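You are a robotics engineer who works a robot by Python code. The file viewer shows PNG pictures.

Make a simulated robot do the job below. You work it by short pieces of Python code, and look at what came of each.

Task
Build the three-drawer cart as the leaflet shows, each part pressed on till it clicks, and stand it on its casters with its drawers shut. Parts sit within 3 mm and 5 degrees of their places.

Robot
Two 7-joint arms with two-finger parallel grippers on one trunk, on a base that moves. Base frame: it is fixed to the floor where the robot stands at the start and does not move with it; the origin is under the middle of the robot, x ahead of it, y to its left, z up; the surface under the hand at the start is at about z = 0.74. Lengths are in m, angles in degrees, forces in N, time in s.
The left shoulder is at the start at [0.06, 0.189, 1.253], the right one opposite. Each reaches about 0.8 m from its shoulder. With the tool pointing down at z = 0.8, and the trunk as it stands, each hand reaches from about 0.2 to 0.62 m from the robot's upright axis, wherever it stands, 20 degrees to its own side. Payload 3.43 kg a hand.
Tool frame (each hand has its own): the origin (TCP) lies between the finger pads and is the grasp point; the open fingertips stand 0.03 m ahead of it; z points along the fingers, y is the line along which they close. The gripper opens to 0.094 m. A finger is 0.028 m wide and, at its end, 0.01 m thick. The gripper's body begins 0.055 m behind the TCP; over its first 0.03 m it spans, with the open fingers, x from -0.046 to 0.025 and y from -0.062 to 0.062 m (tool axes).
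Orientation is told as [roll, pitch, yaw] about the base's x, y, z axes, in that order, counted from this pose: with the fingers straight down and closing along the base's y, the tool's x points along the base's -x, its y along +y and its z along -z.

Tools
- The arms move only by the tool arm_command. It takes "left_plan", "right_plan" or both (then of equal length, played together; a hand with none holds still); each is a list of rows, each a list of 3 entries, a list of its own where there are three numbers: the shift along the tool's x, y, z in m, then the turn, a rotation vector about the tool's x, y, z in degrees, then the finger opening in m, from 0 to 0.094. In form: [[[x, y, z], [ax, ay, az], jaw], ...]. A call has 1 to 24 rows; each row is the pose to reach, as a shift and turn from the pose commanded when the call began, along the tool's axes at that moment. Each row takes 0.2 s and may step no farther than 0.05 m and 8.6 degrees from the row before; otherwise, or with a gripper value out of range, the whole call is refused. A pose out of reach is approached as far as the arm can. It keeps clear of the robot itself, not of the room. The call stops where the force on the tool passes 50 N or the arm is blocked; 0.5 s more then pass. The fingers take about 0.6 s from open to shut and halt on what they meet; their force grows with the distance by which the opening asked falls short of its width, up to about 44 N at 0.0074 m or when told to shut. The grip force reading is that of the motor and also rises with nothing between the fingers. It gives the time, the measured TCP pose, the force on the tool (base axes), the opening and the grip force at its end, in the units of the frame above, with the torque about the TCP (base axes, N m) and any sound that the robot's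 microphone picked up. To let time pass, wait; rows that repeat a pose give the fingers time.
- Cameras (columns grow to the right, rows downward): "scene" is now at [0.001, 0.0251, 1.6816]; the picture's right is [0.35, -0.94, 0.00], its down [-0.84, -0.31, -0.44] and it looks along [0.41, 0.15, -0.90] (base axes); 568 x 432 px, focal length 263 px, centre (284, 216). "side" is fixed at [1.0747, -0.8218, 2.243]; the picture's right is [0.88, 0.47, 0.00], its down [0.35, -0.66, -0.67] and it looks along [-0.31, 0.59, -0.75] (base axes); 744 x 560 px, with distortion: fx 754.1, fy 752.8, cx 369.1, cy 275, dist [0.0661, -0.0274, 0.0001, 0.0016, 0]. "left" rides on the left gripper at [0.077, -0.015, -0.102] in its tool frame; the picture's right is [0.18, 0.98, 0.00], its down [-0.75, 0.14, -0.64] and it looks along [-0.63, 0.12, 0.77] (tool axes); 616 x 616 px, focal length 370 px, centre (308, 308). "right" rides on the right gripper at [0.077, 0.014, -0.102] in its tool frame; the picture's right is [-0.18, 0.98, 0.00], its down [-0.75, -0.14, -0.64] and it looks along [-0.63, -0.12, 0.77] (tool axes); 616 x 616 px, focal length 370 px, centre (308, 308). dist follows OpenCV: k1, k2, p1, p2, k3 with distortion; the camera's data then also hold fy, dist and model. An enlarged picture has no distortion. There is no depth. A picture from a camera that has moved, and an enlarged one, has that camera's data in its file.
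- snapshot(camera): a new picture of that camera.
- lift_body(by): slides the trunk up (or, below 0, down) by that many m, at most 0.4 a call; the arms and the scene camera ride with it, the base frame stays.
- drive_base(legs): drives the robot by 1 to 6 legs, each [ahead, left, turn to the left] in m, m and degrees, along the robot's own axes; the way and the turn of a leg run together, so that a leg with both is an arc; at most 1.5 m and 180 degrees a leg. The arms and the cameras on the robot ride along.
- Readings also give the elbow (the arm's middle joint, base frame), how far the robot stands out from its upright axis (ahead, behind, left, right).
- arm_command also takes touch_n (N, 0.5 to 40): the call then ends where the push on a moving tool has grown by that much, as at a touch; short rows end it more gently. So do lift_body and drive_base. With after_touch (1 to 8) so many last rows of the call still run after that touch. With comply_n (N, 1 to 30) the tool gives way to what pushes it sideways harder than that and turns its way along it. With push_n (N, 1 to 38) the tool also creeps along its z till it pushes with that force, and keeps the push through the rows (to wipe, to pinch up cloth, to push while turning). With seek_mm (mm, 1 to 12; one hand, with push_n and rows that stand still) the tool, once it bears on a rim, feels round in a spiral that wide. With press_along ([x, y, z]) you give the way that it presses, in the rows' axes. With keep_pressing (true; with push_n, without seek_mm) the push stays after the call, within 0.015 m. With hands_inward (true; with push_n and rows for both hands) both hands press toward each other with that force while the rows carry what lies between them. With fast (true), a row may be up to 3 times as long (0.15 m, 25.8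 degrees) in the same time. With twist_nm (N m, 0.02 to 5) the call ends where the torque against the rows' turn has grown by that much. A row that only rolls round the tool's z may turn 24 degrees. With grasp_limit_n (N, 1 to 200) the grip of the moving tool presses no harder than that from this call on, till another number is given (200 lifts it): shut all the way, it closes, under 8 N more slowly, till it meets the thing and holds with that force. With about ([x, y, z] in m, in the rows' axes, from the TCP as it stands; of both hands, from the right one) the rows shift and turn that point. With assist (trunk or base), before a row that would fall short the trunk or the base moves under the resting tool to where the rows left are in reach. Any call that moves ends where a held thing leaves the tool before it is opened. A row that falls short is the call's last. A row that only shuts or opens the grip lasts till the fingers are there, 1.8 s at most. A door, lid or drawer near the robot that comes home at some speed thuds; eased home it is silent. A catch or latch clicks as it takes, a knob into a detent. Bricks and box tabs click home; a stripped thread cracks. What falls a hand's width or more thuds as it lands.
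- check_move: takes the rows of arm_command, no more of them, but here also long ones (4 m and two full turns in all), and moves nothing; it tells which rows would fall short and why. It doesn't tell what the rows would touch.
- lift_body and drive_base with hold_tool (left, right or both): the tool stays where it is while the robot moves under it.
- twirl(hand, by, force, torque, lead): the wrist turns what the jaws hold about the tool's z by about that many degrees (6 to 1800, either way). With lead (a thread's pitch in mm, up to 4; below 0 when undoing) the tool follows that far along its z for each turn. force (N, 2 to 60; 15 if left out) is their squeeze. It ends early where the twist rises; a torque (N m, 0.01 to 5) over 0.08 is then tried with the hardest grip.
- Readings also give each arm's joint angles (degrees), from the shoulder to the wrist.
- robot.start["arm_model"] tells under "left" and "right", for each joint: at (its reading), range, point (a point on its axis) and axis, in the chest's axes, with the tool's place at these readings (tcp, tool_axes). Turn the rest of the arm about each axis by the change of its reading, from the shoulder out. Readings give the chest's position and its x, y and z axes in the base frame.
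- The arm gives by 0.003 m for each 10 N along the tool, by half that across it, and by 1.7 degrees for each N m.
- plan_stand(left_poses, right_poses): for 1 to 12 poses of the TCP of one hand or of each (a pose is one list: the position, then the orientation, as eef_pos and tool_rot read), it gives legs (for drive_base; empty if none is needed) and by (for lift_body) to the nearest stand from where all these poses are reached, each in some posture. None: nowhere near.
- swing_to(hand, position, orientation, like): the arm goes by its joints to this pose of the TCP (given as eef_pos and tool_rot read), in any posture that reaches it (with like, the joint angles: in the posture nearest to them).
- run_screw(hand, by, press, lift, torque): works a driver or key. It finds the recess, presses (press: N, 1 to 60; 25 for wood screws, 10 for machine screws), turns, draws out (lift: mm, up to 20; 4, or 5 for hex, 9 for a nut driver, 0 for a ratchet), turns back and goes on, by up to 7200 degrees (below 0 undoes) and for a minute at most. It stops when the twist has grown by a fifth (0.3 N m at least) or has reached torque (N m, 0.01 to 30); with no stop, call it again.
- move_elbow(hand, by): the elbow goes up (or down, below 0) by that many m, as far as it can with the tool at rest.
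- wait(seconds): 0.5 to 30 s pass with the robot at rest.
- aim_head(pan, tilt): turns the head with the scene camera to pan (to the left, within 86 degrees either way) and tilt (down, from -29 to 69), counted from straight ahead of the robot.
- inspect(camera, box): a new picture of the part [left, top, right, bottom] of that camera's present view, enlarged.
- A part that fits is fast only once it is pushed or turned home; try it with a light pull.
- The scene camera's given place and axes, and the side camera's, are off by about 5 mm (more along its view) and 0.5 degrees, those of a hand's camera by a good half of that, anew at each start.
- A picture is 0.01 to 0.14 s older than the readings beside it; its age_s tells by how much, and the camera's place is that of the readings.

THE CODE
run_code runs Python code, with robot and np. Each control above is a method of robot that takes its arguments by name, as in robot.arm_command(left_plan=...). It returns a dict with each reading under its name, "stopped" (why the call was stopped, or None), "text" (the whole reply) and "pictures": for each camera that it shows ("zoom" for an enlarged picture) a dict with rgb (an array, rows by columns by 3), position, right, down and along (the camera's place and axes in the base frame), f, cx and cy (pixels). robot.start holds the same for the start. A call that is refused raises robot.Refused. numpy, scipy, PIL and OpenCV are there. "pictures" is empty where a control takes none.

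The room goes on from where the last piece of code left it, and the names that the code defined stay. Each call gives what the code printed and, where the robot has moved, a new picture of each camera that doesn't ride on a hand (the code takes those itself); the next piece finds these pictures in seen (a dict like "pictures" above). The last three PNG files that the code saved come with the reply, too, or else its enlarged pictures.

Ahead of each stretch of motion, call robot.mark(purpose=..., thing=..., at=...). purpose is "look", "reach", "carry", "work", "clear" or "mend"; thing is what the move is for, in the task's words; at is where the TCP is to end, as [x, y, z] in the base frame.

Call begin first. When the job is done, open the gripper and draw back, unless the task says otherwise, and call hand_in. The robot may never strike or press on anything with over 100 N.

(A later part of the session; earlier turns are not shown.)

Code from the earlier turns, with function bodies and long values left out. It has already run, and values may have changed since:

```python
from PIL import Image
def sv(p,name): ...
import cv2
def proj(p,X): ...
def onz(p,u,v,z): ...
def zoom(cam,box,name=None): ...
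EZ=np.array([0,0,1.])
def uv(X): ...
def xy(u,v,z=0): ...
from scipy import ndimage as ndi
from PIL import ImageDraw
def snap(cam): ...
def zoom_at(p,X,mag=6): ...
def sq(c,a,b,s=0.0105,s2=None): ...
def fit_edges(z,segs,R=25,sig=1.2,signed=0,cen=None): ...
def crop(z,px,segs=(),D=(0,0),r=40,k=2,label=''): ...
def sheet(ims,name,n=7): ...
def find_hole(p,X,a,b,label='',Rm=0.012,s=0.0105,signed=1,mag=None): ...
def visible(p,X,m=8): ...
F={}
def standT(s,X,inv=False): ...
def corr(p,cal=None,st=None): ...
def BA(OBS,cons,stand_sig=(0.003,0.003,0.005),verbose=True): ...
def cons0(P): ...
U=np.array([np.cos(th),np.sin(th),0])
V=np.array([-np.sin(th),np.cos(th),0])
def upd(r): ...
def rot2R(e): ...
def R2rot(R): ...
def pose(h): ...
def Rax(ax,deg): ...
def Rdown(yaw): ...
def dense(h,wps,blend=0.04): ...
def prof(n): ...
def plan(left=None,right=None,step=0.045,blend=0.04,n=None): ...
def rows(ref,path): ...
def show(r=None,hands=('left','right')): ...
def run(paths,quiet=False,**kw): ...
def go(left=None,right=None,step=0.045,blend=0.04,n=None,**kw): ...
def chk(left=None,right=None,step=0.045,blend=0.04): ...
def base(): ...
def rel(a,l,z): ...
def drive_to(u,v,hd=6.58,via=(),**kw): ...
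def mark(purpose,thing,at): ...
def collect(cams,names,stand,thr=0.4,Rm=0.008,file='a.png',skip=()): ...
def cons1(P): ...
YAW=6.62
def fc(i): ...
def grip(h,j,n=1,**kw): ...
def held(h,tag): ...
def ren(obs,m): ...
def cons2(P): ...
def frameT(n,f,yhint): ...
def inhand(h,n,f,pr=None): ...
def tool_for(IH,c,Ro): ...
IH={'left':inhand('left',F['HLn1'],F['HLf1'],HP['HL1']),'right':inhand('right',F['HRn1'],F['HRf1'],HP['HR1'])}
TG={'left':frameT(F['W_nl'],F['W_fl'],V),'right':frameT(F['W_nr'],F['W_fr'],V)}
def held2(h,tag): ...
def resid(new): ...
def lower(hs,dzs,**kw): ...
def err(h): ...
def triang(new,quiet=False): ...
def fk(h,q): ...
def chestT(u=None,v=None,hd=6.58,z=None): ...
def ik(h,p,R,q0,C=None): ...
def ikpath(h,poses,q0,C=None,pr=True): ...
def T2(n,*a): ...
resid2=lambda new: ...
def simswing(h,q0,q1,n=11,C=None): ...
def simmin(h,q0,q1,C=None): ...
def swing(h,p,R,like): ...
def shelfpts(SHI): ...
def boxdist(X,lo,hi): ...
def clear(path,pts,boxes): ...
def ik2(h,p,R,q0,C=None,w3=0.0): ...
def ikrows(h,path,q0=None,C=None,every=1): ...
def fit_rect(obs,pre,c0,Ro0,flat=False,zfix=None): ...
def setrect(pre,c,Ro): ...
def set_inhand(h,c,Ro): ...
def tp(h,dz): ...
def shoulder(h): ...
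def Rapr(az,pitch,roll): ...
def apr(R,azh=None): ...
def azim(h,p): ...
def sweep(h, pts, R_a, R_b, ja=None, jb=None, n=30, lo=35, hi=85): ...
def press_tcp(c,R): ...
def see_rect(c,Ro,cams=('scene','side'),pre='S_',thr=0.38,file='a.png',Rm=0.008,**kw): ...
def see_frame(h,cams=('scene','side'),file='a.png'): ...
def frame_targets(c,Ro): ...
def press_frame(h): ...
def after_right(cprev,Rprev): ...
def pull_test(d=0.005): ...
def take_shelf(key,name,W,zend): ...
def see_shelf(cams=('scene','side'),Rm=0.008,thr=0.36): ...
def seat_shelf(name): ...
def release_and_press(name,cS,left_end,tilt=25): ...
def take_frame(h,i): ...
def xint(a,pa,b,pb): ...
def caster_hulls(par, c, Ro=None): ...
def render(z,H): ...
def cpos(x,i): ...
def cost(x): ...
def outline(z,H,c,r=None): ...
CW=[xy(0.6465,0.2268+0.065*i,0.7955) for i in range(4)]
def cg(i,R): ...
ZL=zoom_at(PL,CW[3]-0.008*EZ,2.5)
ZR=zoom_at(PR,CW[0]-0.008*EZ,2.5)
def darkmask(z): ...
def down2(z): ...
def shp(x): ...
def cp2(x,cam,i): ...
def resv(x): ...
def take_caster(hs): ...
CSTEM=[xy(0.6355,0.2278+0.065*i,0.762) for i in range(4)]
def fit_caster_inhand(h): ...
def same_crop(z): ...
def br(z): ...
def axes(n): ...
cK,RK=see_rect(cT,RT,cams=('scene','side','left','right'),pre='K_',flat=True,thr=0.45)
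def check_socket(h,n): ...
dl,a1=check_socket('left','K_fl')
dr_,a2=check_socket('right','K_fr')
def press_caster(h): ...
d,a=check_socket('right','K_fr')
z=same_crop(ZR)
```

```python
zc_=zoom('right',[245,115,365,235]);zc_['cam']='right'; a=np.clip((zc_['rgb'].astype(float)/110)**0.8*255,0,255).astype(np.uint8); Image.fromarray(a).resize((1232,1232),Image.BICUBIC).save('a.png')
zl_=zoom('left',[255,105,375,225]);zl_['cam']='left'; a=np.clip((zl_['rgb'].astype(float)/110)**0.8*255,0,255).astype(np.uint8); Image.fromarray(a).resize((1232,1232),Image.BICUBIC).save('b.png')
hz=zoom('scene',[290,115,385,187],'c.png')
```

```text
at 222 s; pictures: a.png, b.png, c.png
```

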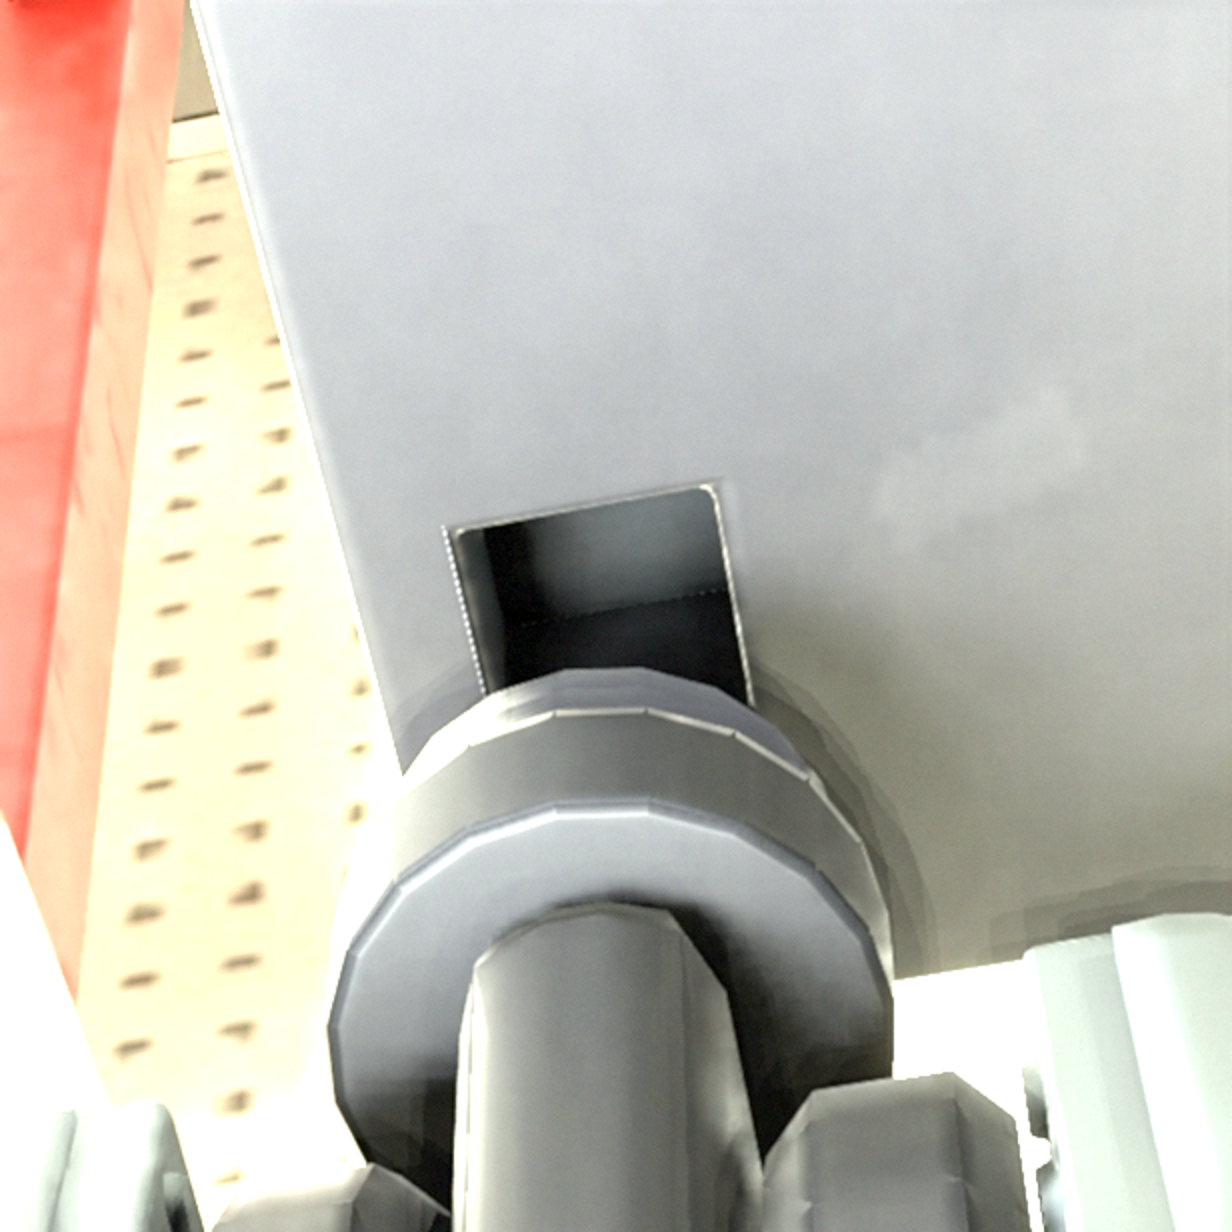

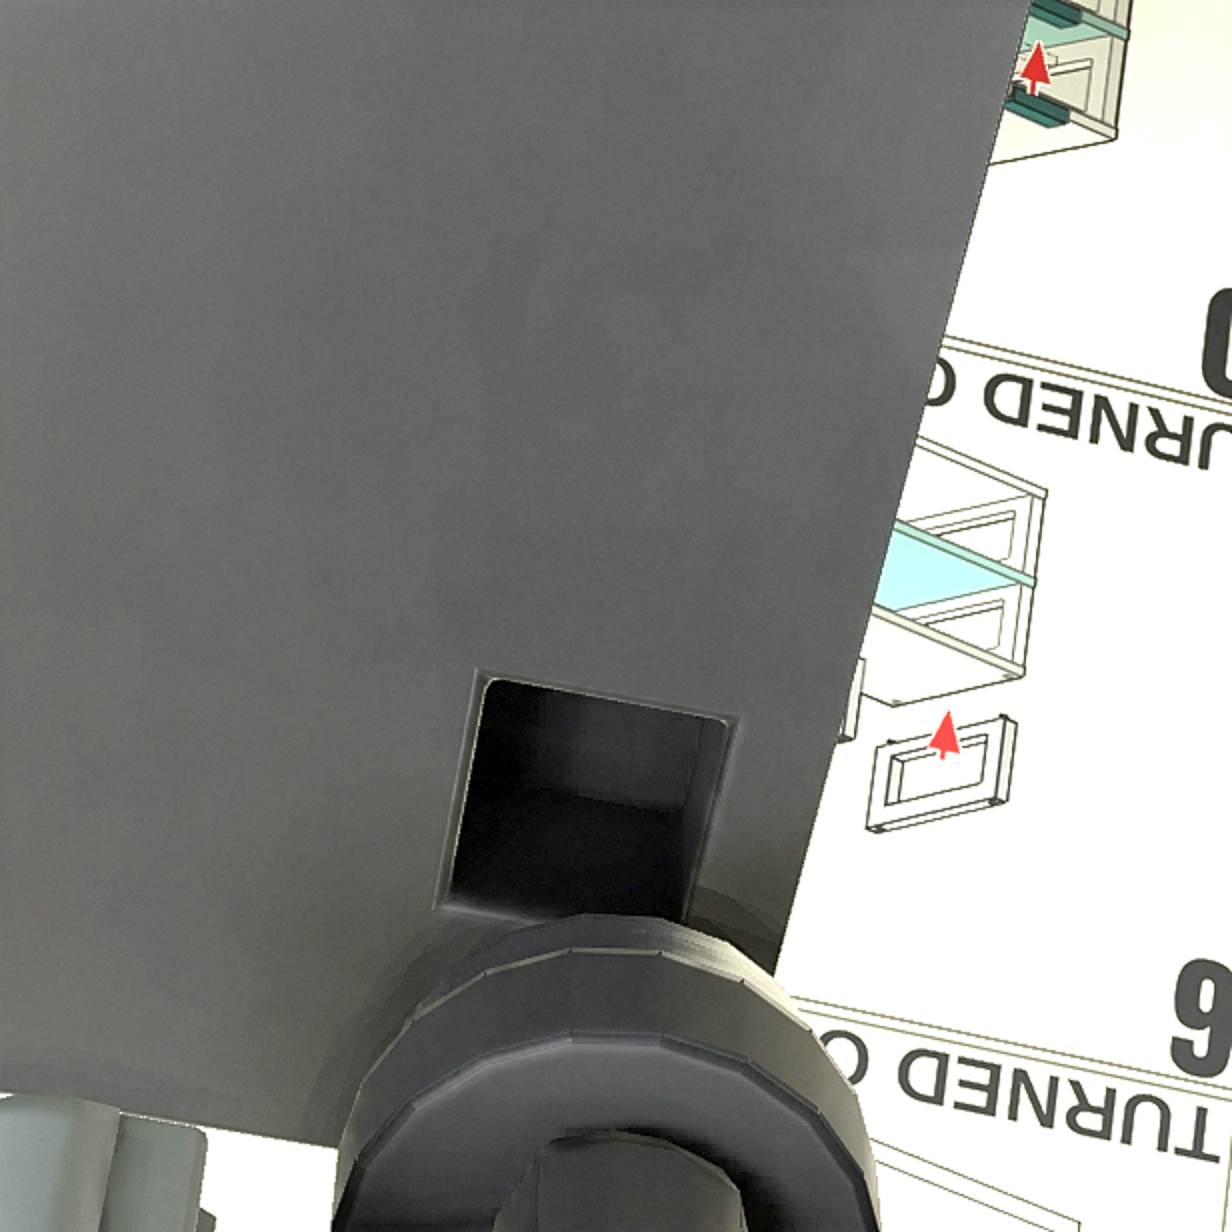

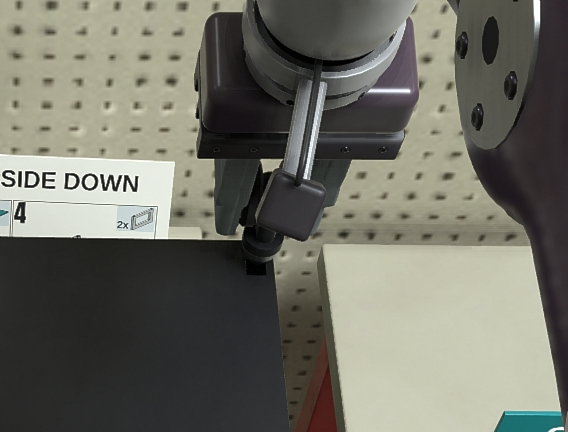

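```python
def circfit(P):
    A=np.c_[2*P[:,:2],np.ones(len(P))]; s=np.linalg.lstsq(A,(P[:,:2]**2).sum(1),rcond=None)[0]; return s[:2],np.sqrt(s[2]+s[0]**2+s[1]**2)
rimR=np.array([(335,1110),(329,1028),(349,948),(396,880),(466,827),(555,802),(650,799),(737,823),(816,866),(870,933),(893,1010)])/2
rimL=np.array([(335,1225),(358,1165),(412,1105),(484,1062),(572,1040),(662,1037),(748,1062),(815,1108),(860,1170),(880,1230)])/2
zp=cK[2]
for h,z,rim,cor in(('right',zc_,rimR,[(446,527),(718,480)]),('left',zl_,rimL,[(478,672),(738,718)])):
    q=corr(z); p,R=pose(h); seat=p+R@IH[h][0]
    c2=[uv(onz(q,a/2,b/2,zp)) for a,b in cor]; sock=np.mean(c2,0)+np.array([0.0055,0,0]); print(h,'socket',sock,'width',np.linalg.norm(c2[0]-c2[1]),'model seat',uv(seat))
    for hc in(0.007,0.010,0.013):
        c,rr=circfit(np.array([uv(onz(q,*k,seat[2]+hc)) for k in rim])); print('   hc',hc,'centre',c,'r',round(rr,4),'minus model',np.round((c-uv(seat)[:2])*1000,1),'minus socket',np.round((c-sock[:2])*1000,1))
```

```text
right socket [ 0.6111 -0.3784  1.1327] width 0.011057297361981383 model seat [ 0.616  -0.3791  1.1432]
   hc 0.007 centre [ 0.6186 -0.3802] r 0.0113 minus model [ 2.5 -1.1] minus socket [ 7.4 -1.8]
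   hc 0.01 centre [ 0.6163 -0.3798] r 0.0111 minus model [ 0.2 -0.7] minus socket [ 5.1 -1.4]
   hc 0.013 centre [ 0.614  -0.3794] r 0.0108 minus model [-2.  -0.4] minus socket [ 2.9 -1. ]
left socket [ 0.6127 -0.1483  1.1327] width 0.011306162955083528 model seat [ 0.6136 -0.1458  1.1506]
   hc 0.007 centre [ 0.618  -0.1457] r 0.0112 minus model [4.4 0.1] minus socket [5.3 2.6]
   hc 0.01 centre [ 0.6157 -0.1461] r 0.0109 minus model [ 2.1 -0.3] minus socket [3.  2.2]
   hc 0.013 centre [ 0.6134 -0.1465] r 0.0106 minus model [-0.2 -0.7] minus socket [0.7 1.8]
at 222 s; pictures: none, as the robot has not moved
```

```python
def collar_fit(h,hc=0.010,show_=False):
    # fit the collar's top rim (r = 11 mm) in the hand's own picture and update the stem's place in the hand
    P_=snap(h); p,R=pose(h); c0,Ro0=IH[h]; c=p+R@c0; Ro=R@Ro0; z=zoom_at(P_,c+0.004*Ro[:,2],5); q=corr(z)
    g=np.log(z['rgb'].astype(float).mean(2)+10); t=np.radians(np.linspace(105,255,40))
    G=ndi.gaussian_gradient_magnitude(g,1.5)
    def pts(dx,dy,r,zz): return proj(q,c+np.outer(dx+r*np.cos(t),Ro[:,0])+np.outer(dy+r*np.sin(t),Ro[:,1])+zz*Ro[:,2])-0.5
    def sc(dx,dy): 
        s=0
        for r,zz in((0.0109,hc),(0.011,hc-0.0052)):
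            P=pts(dx,dy,r,zz); s+=np.sqrt(ndi.map_coordinates(G,[P[:,1],P[:,0]],order=1)).mean()
        return s
    b=max((sc(dx,dy),dx,dy) for dx in np.arange(-.0035,.0036,.0002) for dy in np.arange(-.0014,.0015,.0002))
    IH[h]=(c0+Ro0[:,0]*b[1]+Ro0[:,1]*b[2],Ro0); print(h,'collar dx,dy mm',np.round(np.array(b[1:])*1000,1))
    a=Image.fromarray(np.clip((z['rgb'].astype(float)/130)**0.8*255,0,255).astype(np.uint8)); d=ImageDraw.Draw(a)
    for r,zz in((0.0109,hc),(0.011,hc-0.0052)):
        for P in pts(b[1],b[2],r,zz)[::2]: d.ellipse([P[0]-1,P[1]-1,P[0]+2,P[1]+2],fill=(255,0,0))
    return a
def socket_near(h,n,Rm=0.005):
    # near edge and side edges of the socket, which stay visible beside the collar
    P_=snap(h); X=F[n]; z=zoom_at(P_,X,5); q=corr(z); s=0.0054
    segs=[(X-s*U+s*V,X-s*U-s*V),(X-s*U+s*V,X+s*V),(X-s*U-s*V,X-s*V)]
    dist=np.linalg.norm(X-q['position']); D,score=fit_edges(q,segs,R=int(Rm*z['f']/dist),sig=2.0,signed=1,cen=X)
    Y=onz(q,*(proj(q,X)[0]+D),X[2]); a=Image.fromarray(np.clip((z['rgb'].astype(float)/130)**0.8*255,0,255).astype(np.uint8)); d=ImageDraw.Draw(a)
    for s_ in sq(Y,U,V,0.0108):
        A,B=proj(q,list(s_)); d.line([tuple(A),tuple(B)],fill=(255,0,0))
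    TG[h]=(Y,RK); print(h,'socket score',round(score,2)); return a
i1=collar_fit('right');i2=collar_fit('left')
p,R=pose('right'); Rt=tp('right',0)[1]
mark('mend','caster',tp('right',0)[0])
r=run({'right':[(p+0.004*EZ-0.001*U+0.0006*V,R,0.0),(p+0.0055*EZ-0.002*U+0.0012*V,R,0.0)]})
i3=socket_near('right','K_fr');err('right');i4=socket_near('left','K_fl');err('left')
sheet([i1,i2,i3,i4],'a.png',2)
```

```text
right collar dx,dy mm [ 0.3 -0.8]
left collar dx,dy mm [ 2.1 -0.4]
R uv [ 0.6173 -0.3781  1.1918] rot [  0.  -11.2   5.9] F [0.1, -0.7, -0.3] T [0.02, 0.01, -0.01] w 0.031 g 43.8 q [-4. 40. 22. 64. -2. 42.  6.]
  t 223.2 stopped: None | right joints allow a turn about the tool's z of: [160.0, -170.0]
right socket score 0.41
right err mm [-1.  -0.9 15. ] deg [-0.   -0.2  -0.33]
left socket score 0.35
left err mm [ 2.6  1.8 18. ] deg [ 0.3   0.4  -0.18]
at 223 s; pictures: scene, side, a.png
```

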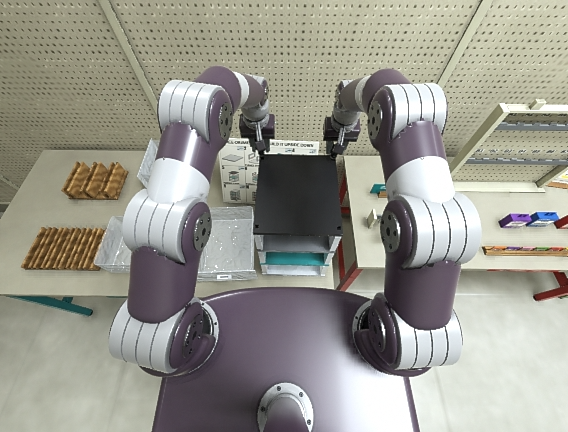

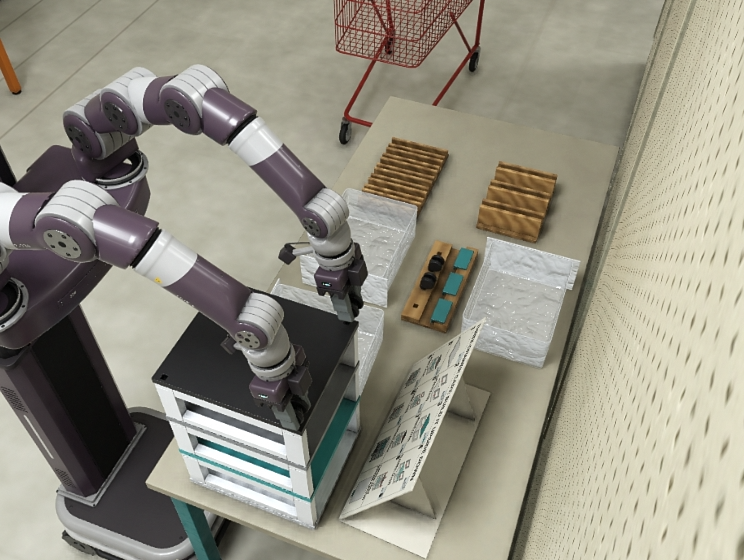

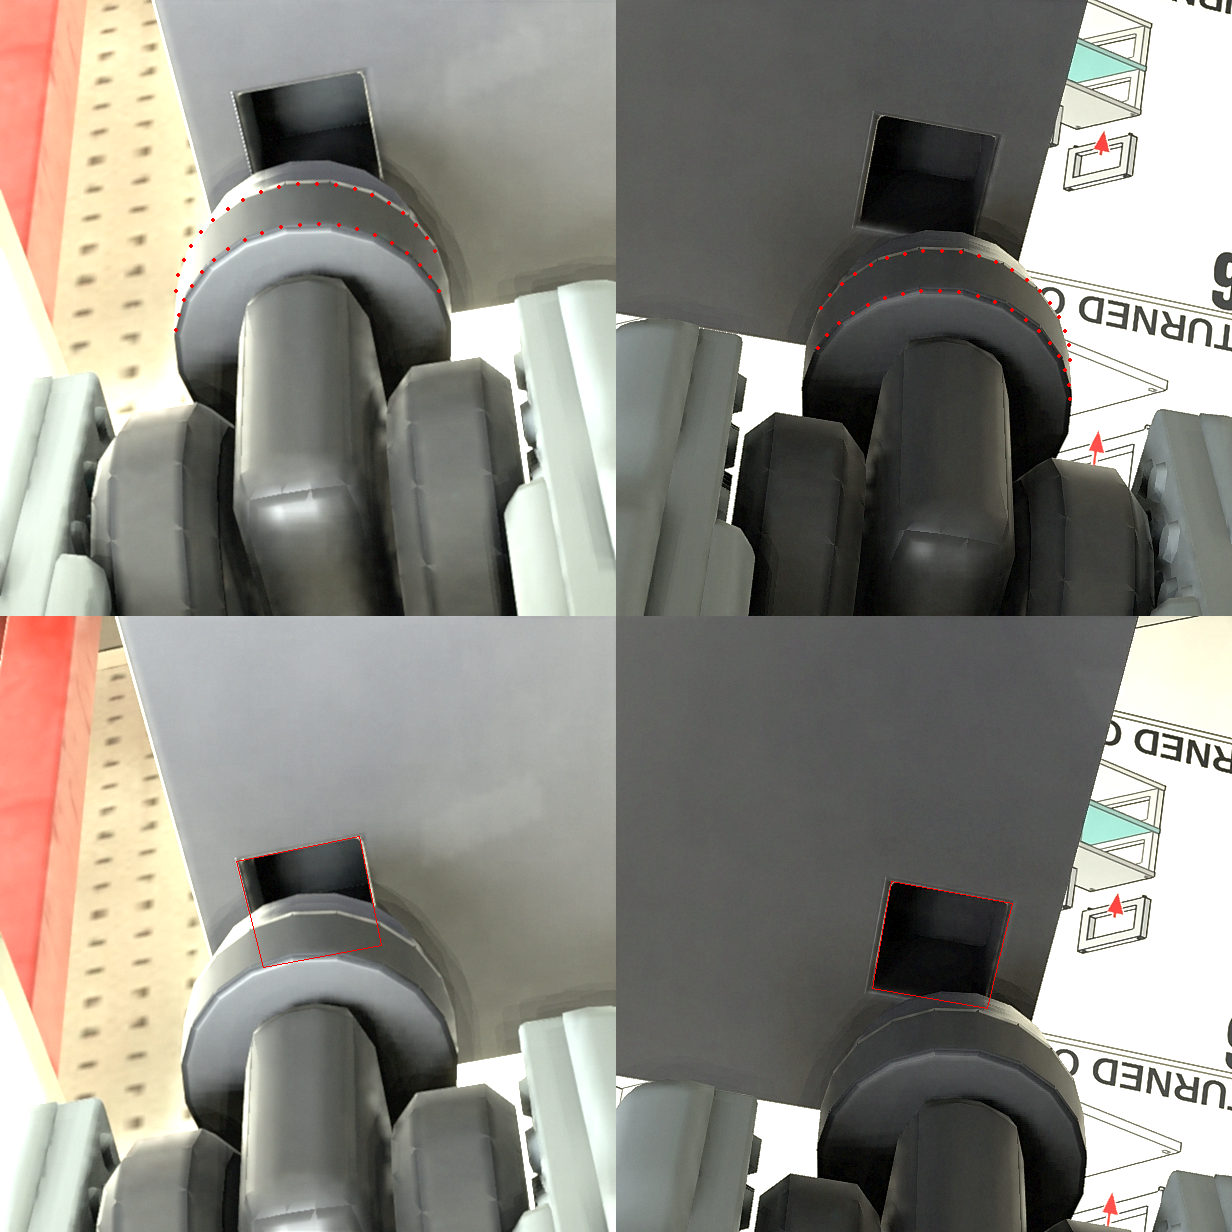

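```python
def insert_caster(h,bias=-0.001):
    TG[h]=(TG[h][0]+bias*U,TG[h][1]); e,a=err(h)
    mark('work','caster',tp(h,0)[0])
    z0=e[2]/1000
    r=lower([h],[max(z0-0.002,0.0135),0.011,0.008,0.005,0.002,-0.001],touch_n=3); e,a=err(h)
    if e[2]>6: print('on the rim'); return False
    p,R=pose(h)
    r=run({h:[(p-d*EZ-d*0.15*U,R,0.0) for d in(0.004,0.008,0.012,0.016)]},touch_n=17); err(h)
    return 'snap' in r['text']
ok=insert_caster('right'); print(ok)
br(same_crop(ZR)).save('a.png')
```

```text
right err mm [-0.  -0.9 15. ] deg [-0.   -0.2  -0.33]
R uv [ 0.6174 -0.3778  1.1875] rot [  0.  -11.1   6.4] F [-0.4, -0.2, -0.8] T [0.01, 0.0, 0.01] w 0.031 g 44.0 q [-4. 41. 21. 64. -1. 42.  6.]
  t 224.5 stopped: stopped in row 4 (right hand): the force on the tool changed by as much as was asked; the commanded pose now lies on the row's line, as far along as the tool got | right joints allow a turn about the tool's z of: [160.0, -170.0] | stopped in row 4 (right hand): the force on the tool changed by as much as was asked; the commanded pose now lies on the row's line, as far along as the tool got
right err mm [ 0.  -0.6 10.7] deg [-0.   -0.1   0.17]
on the rim
False
at 225 s; pictures: scene, side, a.png
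```

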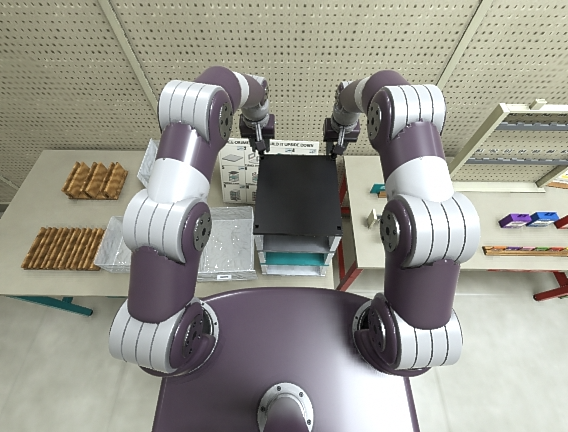

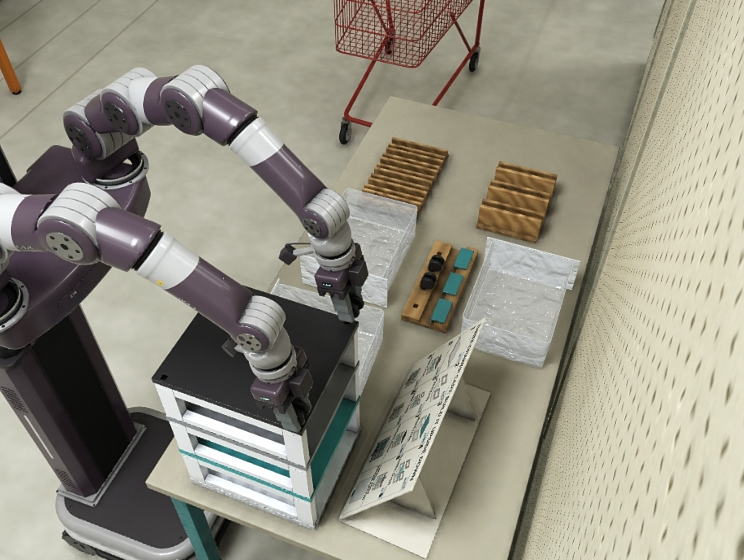

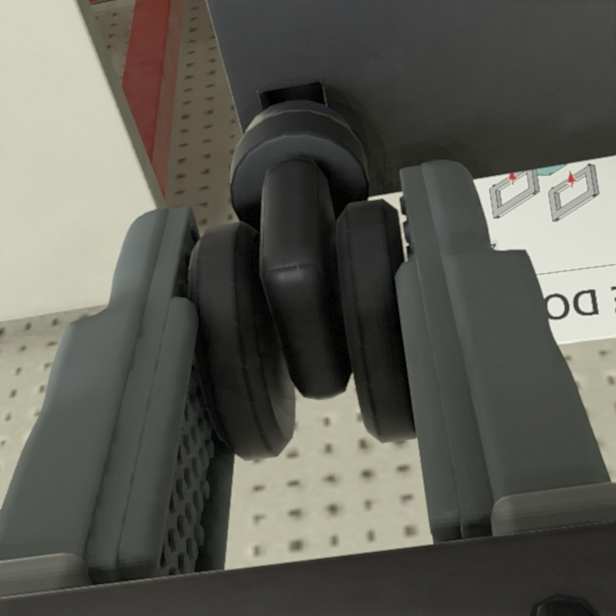

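```python
CSH=[.011,.010,.0175,.0105,.033,.0147,.0058]
ims=[]
for h,n in(('right','K_fr'),('left','K_fl')):
    p,R=pose(h); c=p+R@IH[h][0]; Ro=R@IH[h][1]
    for cam in('side','scene'):
        z=zoom_at(snap(cam),c+0.015*EZ,9); q=corr(z); a=np.clip((z['rgb'].astype(float)/160)**0.7*255,0,255).astype(np.uint8)
        px=proj(q,c+0.015*EZ)[0]; r_=int(0.04*z['f']/np.linalg.norm(c-z['position'])); k=600/(2*r_); o=np.array([int(px[0])-r_,int(px[1])-r_])
        im=Image.fromarray(a).crop((o[0],o[1],o[0]+2*r_,o[1]+2*r_)).resize((600,600),Image.LANCZOS); d=ImageDraw.Draw(im)
        for Hh in caster_hulls(CSH,c,Ro)[:3]:
            P=cv2.convexHull(((proj(q,Hh)-o)*k).astype(np.float32))[:,0]
            for P1 in P[::2]: d.ellipse([P1[0]-1,P1[1]-1,P1[0]+1,P1[1]+1],fill=(255,0,0))
        for s_ in sq(F[n],U,V,0.0108):
            A,B=(proj(q,list(s_))-o)*k; d.line([tuple(A),tuple(B)],fill=(0,255,0))
        ims.append(im)
sheet(ims,'a.png',2)
```

```text
at 225 s; pictures: a.png
```

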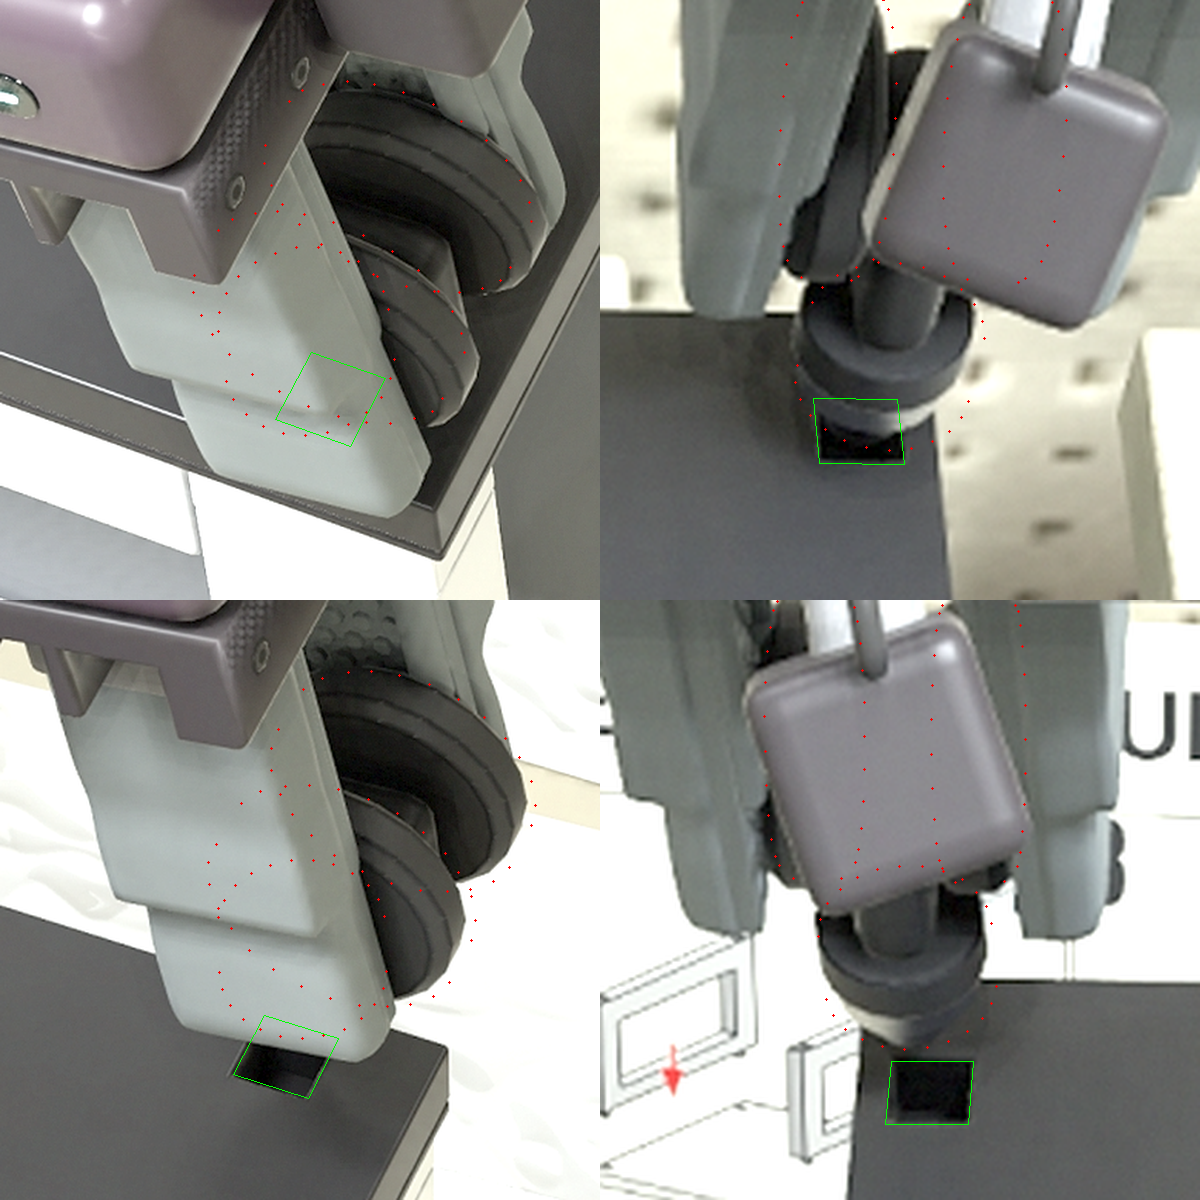

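```python
def seek(h,mm=3,push=16,ax=-EZ):
    p,R=pose(h); r=upd(robot.arm_command(**{h+'_plan':[[[0,0,0],[0,0,0],0.0]]*3},push_n=push,seek_mm=mm,press_along=[float(x) for x in R.T@ax])); show(r,[h]); err(h); return r
mark('work','caster',tp('right',0)[0])
r=seek('right')
br(same_crop(ZR)).save('a.png')
```

```text
R uv [ 0.6192 -0.3778  1.1781] rot [ -0.1 -11.6   6.6] F [-1.7, 0.6, 1.3] T [-0.03, 0.0, -0.03] w 0.031 g 44.0 q [-4. 42. 22. 64. -2. 40.  6.]
  t 227.1 stopped: stopped in row 3 (right hand): it sank and bears again, or is held from two sides; the commanded pose is now the measured one | right joints allow a turn about the tool's z of: [160.0, -170.0] | the right tool went since the first touch: [0.0012, 0.0002, -0.0008] | heard: snap | stopped in row 3 (right hand): it sank and bears again, or is held from two sides; the commanded pose is now the measured one
right err mm [ 1.8 -0.6  1.3] deg [-0.1  -0.6   0.35]
at 227 s; pictures: scene, side, a.png
```

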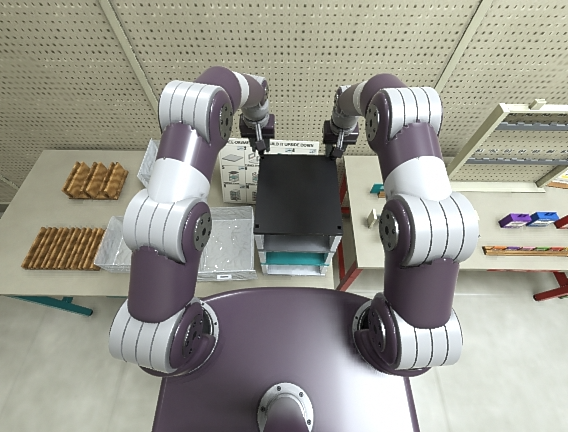

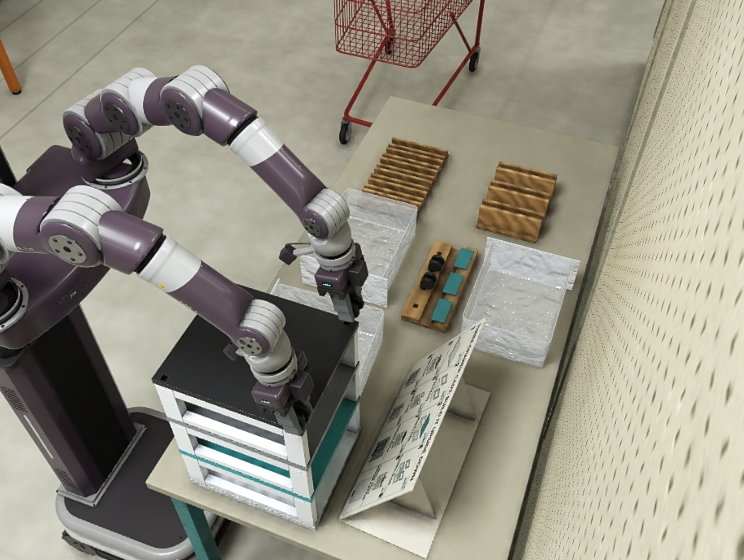

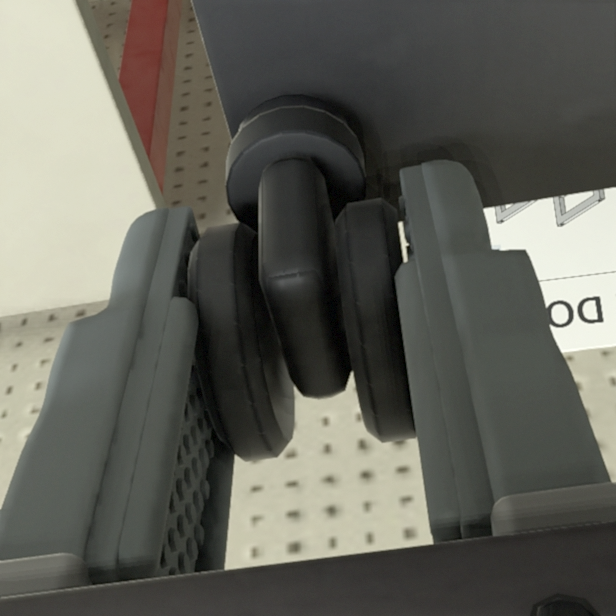

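```python
def insert_caster(h,n,bias=-0.0007,tol=1.3):
    for k in range(3):
        a=socket_near(h,n); TG[h]=(TG[h][0]+bias*U,TG[h][1]); e,_=err(h)
        if np.abs(e[:2]).max()<tol and e[2]<19: break
        assert np.abs(e[:2]).max()<7
        r=lower([h],[0.0155,0.015]) if e[2]<22 else lower([h],[0.02,0.0155])
    mark('work','caster',tp(h,0)[0])
    r=seek(h); return 'snap' in r['text'],a
mark('carry','caster',tp('left',0)[0])
ok,a=insert_caster('left','K_fl',bias=0.0); print(ok)
sheet([a,br(same_crop(ZL))],'a.png')
```

```text
left socket score 0.36
left err mm [ 2.9  2.5 17.8] deg [ 0.2  0.4 -0.2]
L uv [ 0.6156 -0.1491  1.1946] rot [  0.3 -10.9   6.1] F [0.6, -0.2, -0.4] T [0.01, 0.0, 0.0] w 0.0308 g 44.1 q [-13.  51.   4.  70.  -3.  44.  14.]
  t 227.7 stopped: None | left joints allow a turn about the tool's z of: [180.0, -150.0]
left socket score 0.35
left err mm [-0.2  0.6 15.7] deg [ 0.29 -0.2  -0.08]
L uv [ 0.6168 -0.1472  1.1781] rot [  0.1 -11.9   5.9] F [-1.7, 0.2, 1.0] T [-0.02, 0.01, -0.01] w 0.0308 g 44.4 q [-13.  52.   5.  70.  -4.  41.  14.]
  t 230.5 stopped: stopped in row 3 (left hand): it sank and bears again, or is held from two sides; the commanded pose is now the measured one | left joints allow a turn about the tool's z of: [180.0, -150.0] | the left tool went since the first touch: [0.0007, 0.0002, -0.001] | heard: snap | stopped in row 3 (left hand): it sank and bears again, or is held from two sides; the commanded pose is now the measured one
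left err mm [ 1.   2.4 -0.8] deg [ 0.09 -1.2  -0.31]
True
at 231 s; pictures: scene, side, a.png
```

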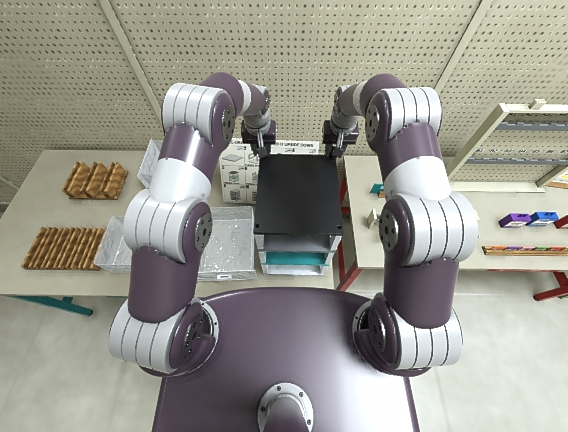

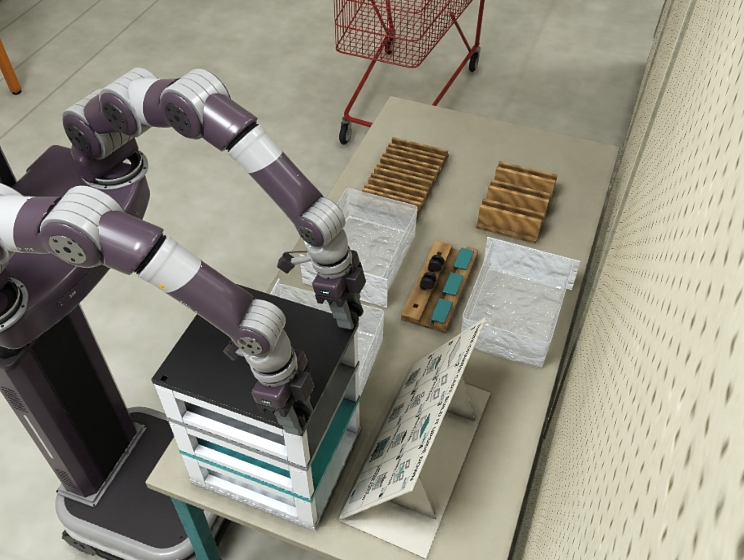

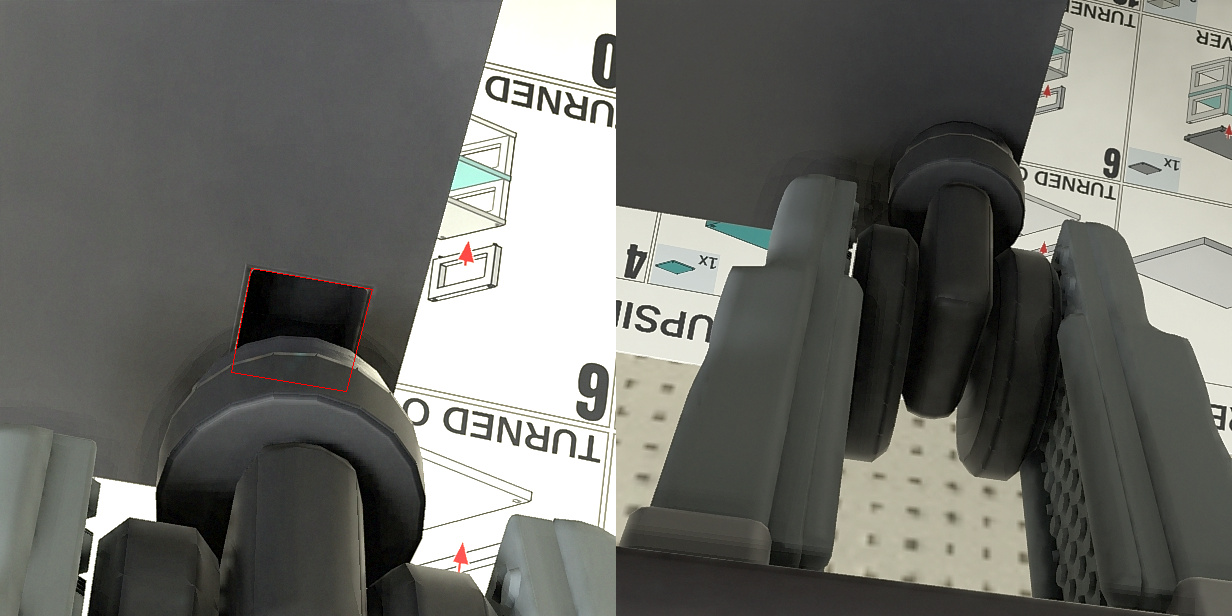

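```python
mark('clear','casters',rel(0.42,0.12,1.25))
grip(['left','right'],0.048)
pl,Rl=pose('left');pr,Rr_=pose('right');hd=base()[1]
WL=[(pl+0.04*EZ-0.045*U,Rl),(rel(0.42,0.10,1.25),Rdown(hd))];WR=[(pr+0.04*EZ-0.045*U,Rr_),(rel(0.42,-0.15,1.25),Rdown(hd))]
rc=chk(WL,WR,blend=0.02); assert 'every row' in rc['text']
r=go(WL,WR,blend=0.02); assert not r['stopped']
zoom('side',[260,270,400,440],'a.png')
NB1=zoom('scene',[335,150,500,275],'b.png');NB1['cam']='scene'
NB2=snap('right');sv(NB2,'c.png')
mark('reach','casters',CW[2])
drive_to(0.16,0.326,via=[(0.02,-0.06,6.58)])
```

```text
L uv [ 0.6182 -0.1485  1.1768] rot [  0.2 -11.8   5.9] F [0.2, 0.3, -0.1] T [-0.01, 0.04, -0.02] w 0.048 g 0.0 q [-13.  52.   6.  71.  -4.  41.  14.]
R uv [ 0.6213 -0.3774  1.1757] rot [ -0.3 -12.    6.6] F [-0.8, -0.7, -0.8] T [0.0, -0.02, 0.01] w 0.0486 g 0.1 q [-4. 42. 22. 64. -2. 40.  6.]
  t 231.3 stopped: None | left joints allow a turn about the tool's z of: [180.0, -150.0] | right joints allow a turn about the tool's z of: [160.0, -170.0]
7 rows: every row is in reach
L uv [ 0.4312 -0.1226  1.25  ] rot [ 0.1 -0.3  7.7] F [0.1, -0.2, -1.0] T [-0.03, 0.0, 0.0] w 0.048 g 0.0 q [-14.  17.  13. 107.  -0.  42.  14.]
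R uv [ 0.44   -0.3727  1.2516] rot [0.2 0.1 7.5] F [-0.3, -0.7, 0.1] T [0.0, -0.03, -0.04] w 0.0486 g 0.0 q [-6.  8. 30. 97.  0. 45.  6.]
  t 233.1 stopped: None | left joints allow a turn about the tool's z of: [180.0, -160.0] | right joints allow a turn about the tool's z of: [160.0, -170.0]
legs [[ 0.006  0.17  -1.02 ]
 [ 0.14   0.386  0.   ]] -> base uv [0.1616 0.3234 0.    ] 5.5
L uv [0.5792 0.4237 1.2492] rot [-0.3 -0.2  5.8] F [0.0, 0.2, 0.4] T [-0.02, -0.02, -0.03] w 0.048 g 0.0 q [-14.  17.  13. 107.   0.  42.  14.]
R uv [0.5798 0.1719 1.2512] rot [0.  0.2 5.7] F [0.2, -0.7, 1.1] T [-0.05, 0.03, -0.01] w 0.0486 g 0.0 q [-6.  8. 30. 97.  0. 45.  6.]
  t 237.2 stopped: None |
at 237 s; pictures: scene, side, a.png, b.png, c.png
```

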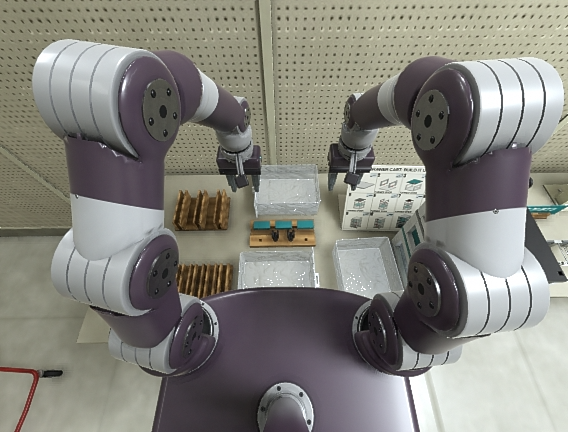

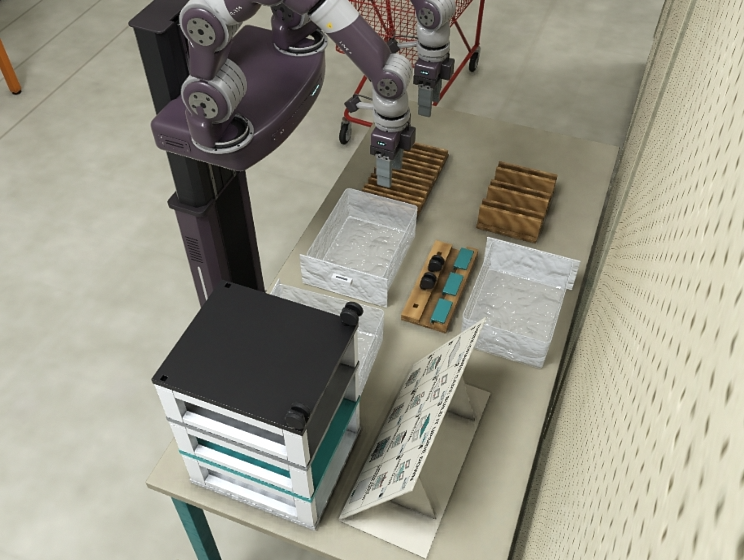

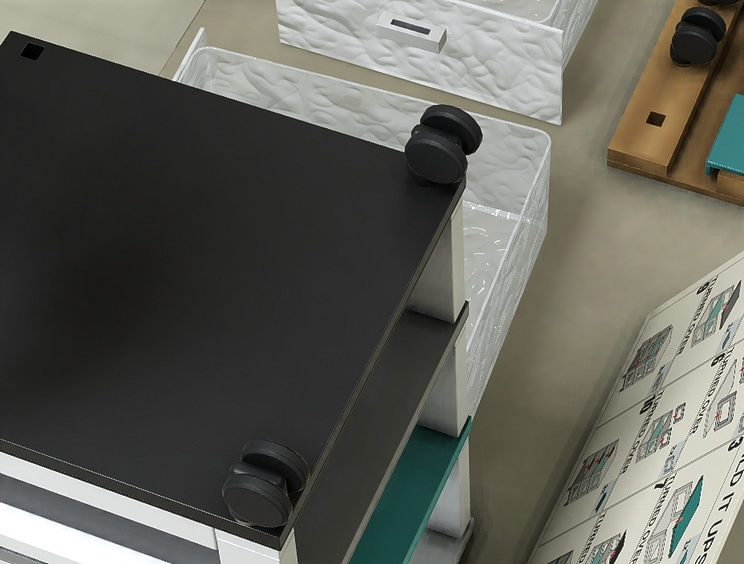

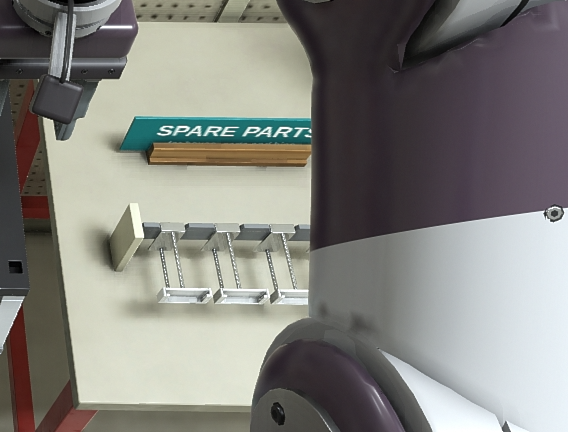

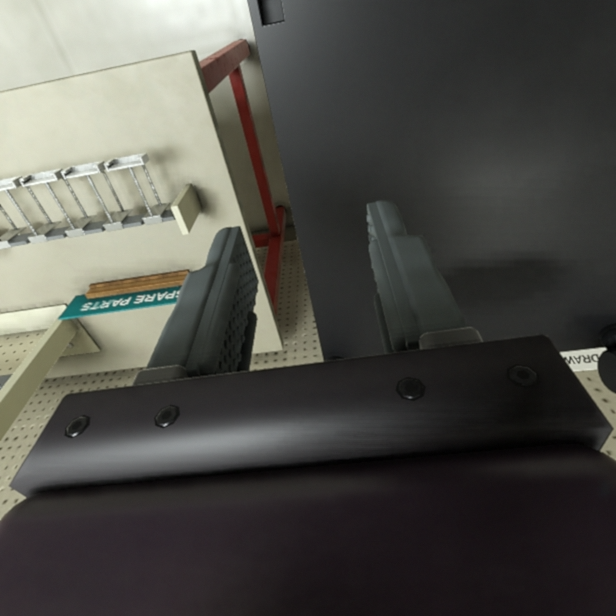

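```python
T2('nb upright far top',NB1,(131,204),NB2,(185,234));T2('nb upright near top',NB1,(134,251),NB2,(171,207));T2('nb hooks',NB1,(161,291),NB2,(147,154));T2('nb table corner',NB1,(78,403),NB2,(196,51))
CW=[xy(0.6462,0.2275+0.065*i,0.795) for i in range(4)]
RD=Rdown(YAW)
def cg(i,R): return CW[i]-0.004*U-0.012*R[:,2]
WL=[(cg(2,RD)+0.12*EZ-0.015*U,RD,0.048),(cg(2,RD)+0.045*EZ,)]
WR=[(rel(0.44,-0.17,1.05),RD,0.048)]
rc=chk(WL+[(cg(2,RD),)],WR); assert 'every row' in rc['text']
r=go(WL,WR,blend=0.03); assert not r['stopped']
def caster_seen(h,i):
    P_=snap(h); z=zoom_at(P_,CW[i],3); c=CSTEM[i]
    g=np.log(z['rgb'].astype(float).mean(2)+10); gx=ndi.gaussian_filter(g,1.2,order=(0,1)); gy=ndi.gaussian_filter(g,1.2,order=(1,0))
    def score(dx,dy):
        m=ndi.gaussian_filter(render(z,caster_hulls(CSH,c+U*dx+V*dy)[1:3]),1.0); my,mx=np.gradient(m); return -(np.clip(mx*gx+my*gy,-0.05,0)).sum()
    b=max((score(dx,dy),dx,dy) for dx in np.arange(-.004,.0041,.0008) for dy in np.arange(-.004,.0041,.0008)); d=U*b[1]+V*b[2]
    print(h,'caster seen - expected mm',np.round(uv(d)*1000,1)); return d,outline(z,caster_hulls(CSH,c+d),CW[i]-0.008*EZ)
d2,a=caster_seen('left',2); a.save('a.png')
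r=go([(cg(2,RD)+d2,RD)],step=0.02); assert not r['stopped']
CSTEM[2]=CSTEM[2]+d2
take_caster({'left':2})
```

```text
nb upright far top [ 0.6055 -0.5942  0.8395] [1.6 1.6]
nb upright near top [ 0.5784 -0.6182  0.7787] [9.4 9.4]
nb hooks [ 0.4856 -0.6059  0.8384] [4.1 4.1]
nb table corner [ 0.3914 -0.5285  0.7203] [2.4 2.4]
12 rows: every row is in reach
L uv [0.6405 0.3564 0.8549] rot [ 0.1 -0.1  6.8] F [-0.7, 0.4, -1.0] T [0.0, 0.0, -0.01] w 0.048 g 0.0 q [-20.  89.  15.  53.  -0.  24.  21.]
R uv [0.5948 0.1446 1.0506] rot [ 0.2 -0.2  6.7] F [-0.5, -0.8, 0.3] T [-0.01, -0.03, 0.0] w 0.0486 g 0.2 q [-2. 34. 41. 85.  0. 20.  1.]
  t 240.0 stopped: None | left joints allow a turn about the tool's z of: [190.0, -150.0] | right joints allow a turn about the tool's z of: [170.0, -170.0]
left caster seen - expected mm [-2.4 -0.8 -0. ]
L uv [0.6396 0.3567 0.805 ] rot [0.2 0.2 6.6] F [0.8, 0.1, -0.3] T [0.0, 0.0, 0.01] w 0.048 g 0.1 q [-20. 102.   9.  41.  -0.  27.  21.]
  t 241.4 stopped: None | left joints allow a turn about the tool's z of: [190.0, -150.0]
L uv [0.6408 0.3559 0.8045] rot [0.3 0.3 6.6] F [-0.2, 1.6, 0.3] T [0.04, -0.01, -0.01] w 0.031 g 43.8 q [-20. 103.   9.  40.  -0.  28.  21.]
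  t 242.0 stopped: None | left joints allow a turn about the tool's z of: [190.0, -150.0]
left [0.0075 0.     0.0425] [ 0.0052  0.     -1.    ]
at 242 s; pictures: scene, side, a.png
```

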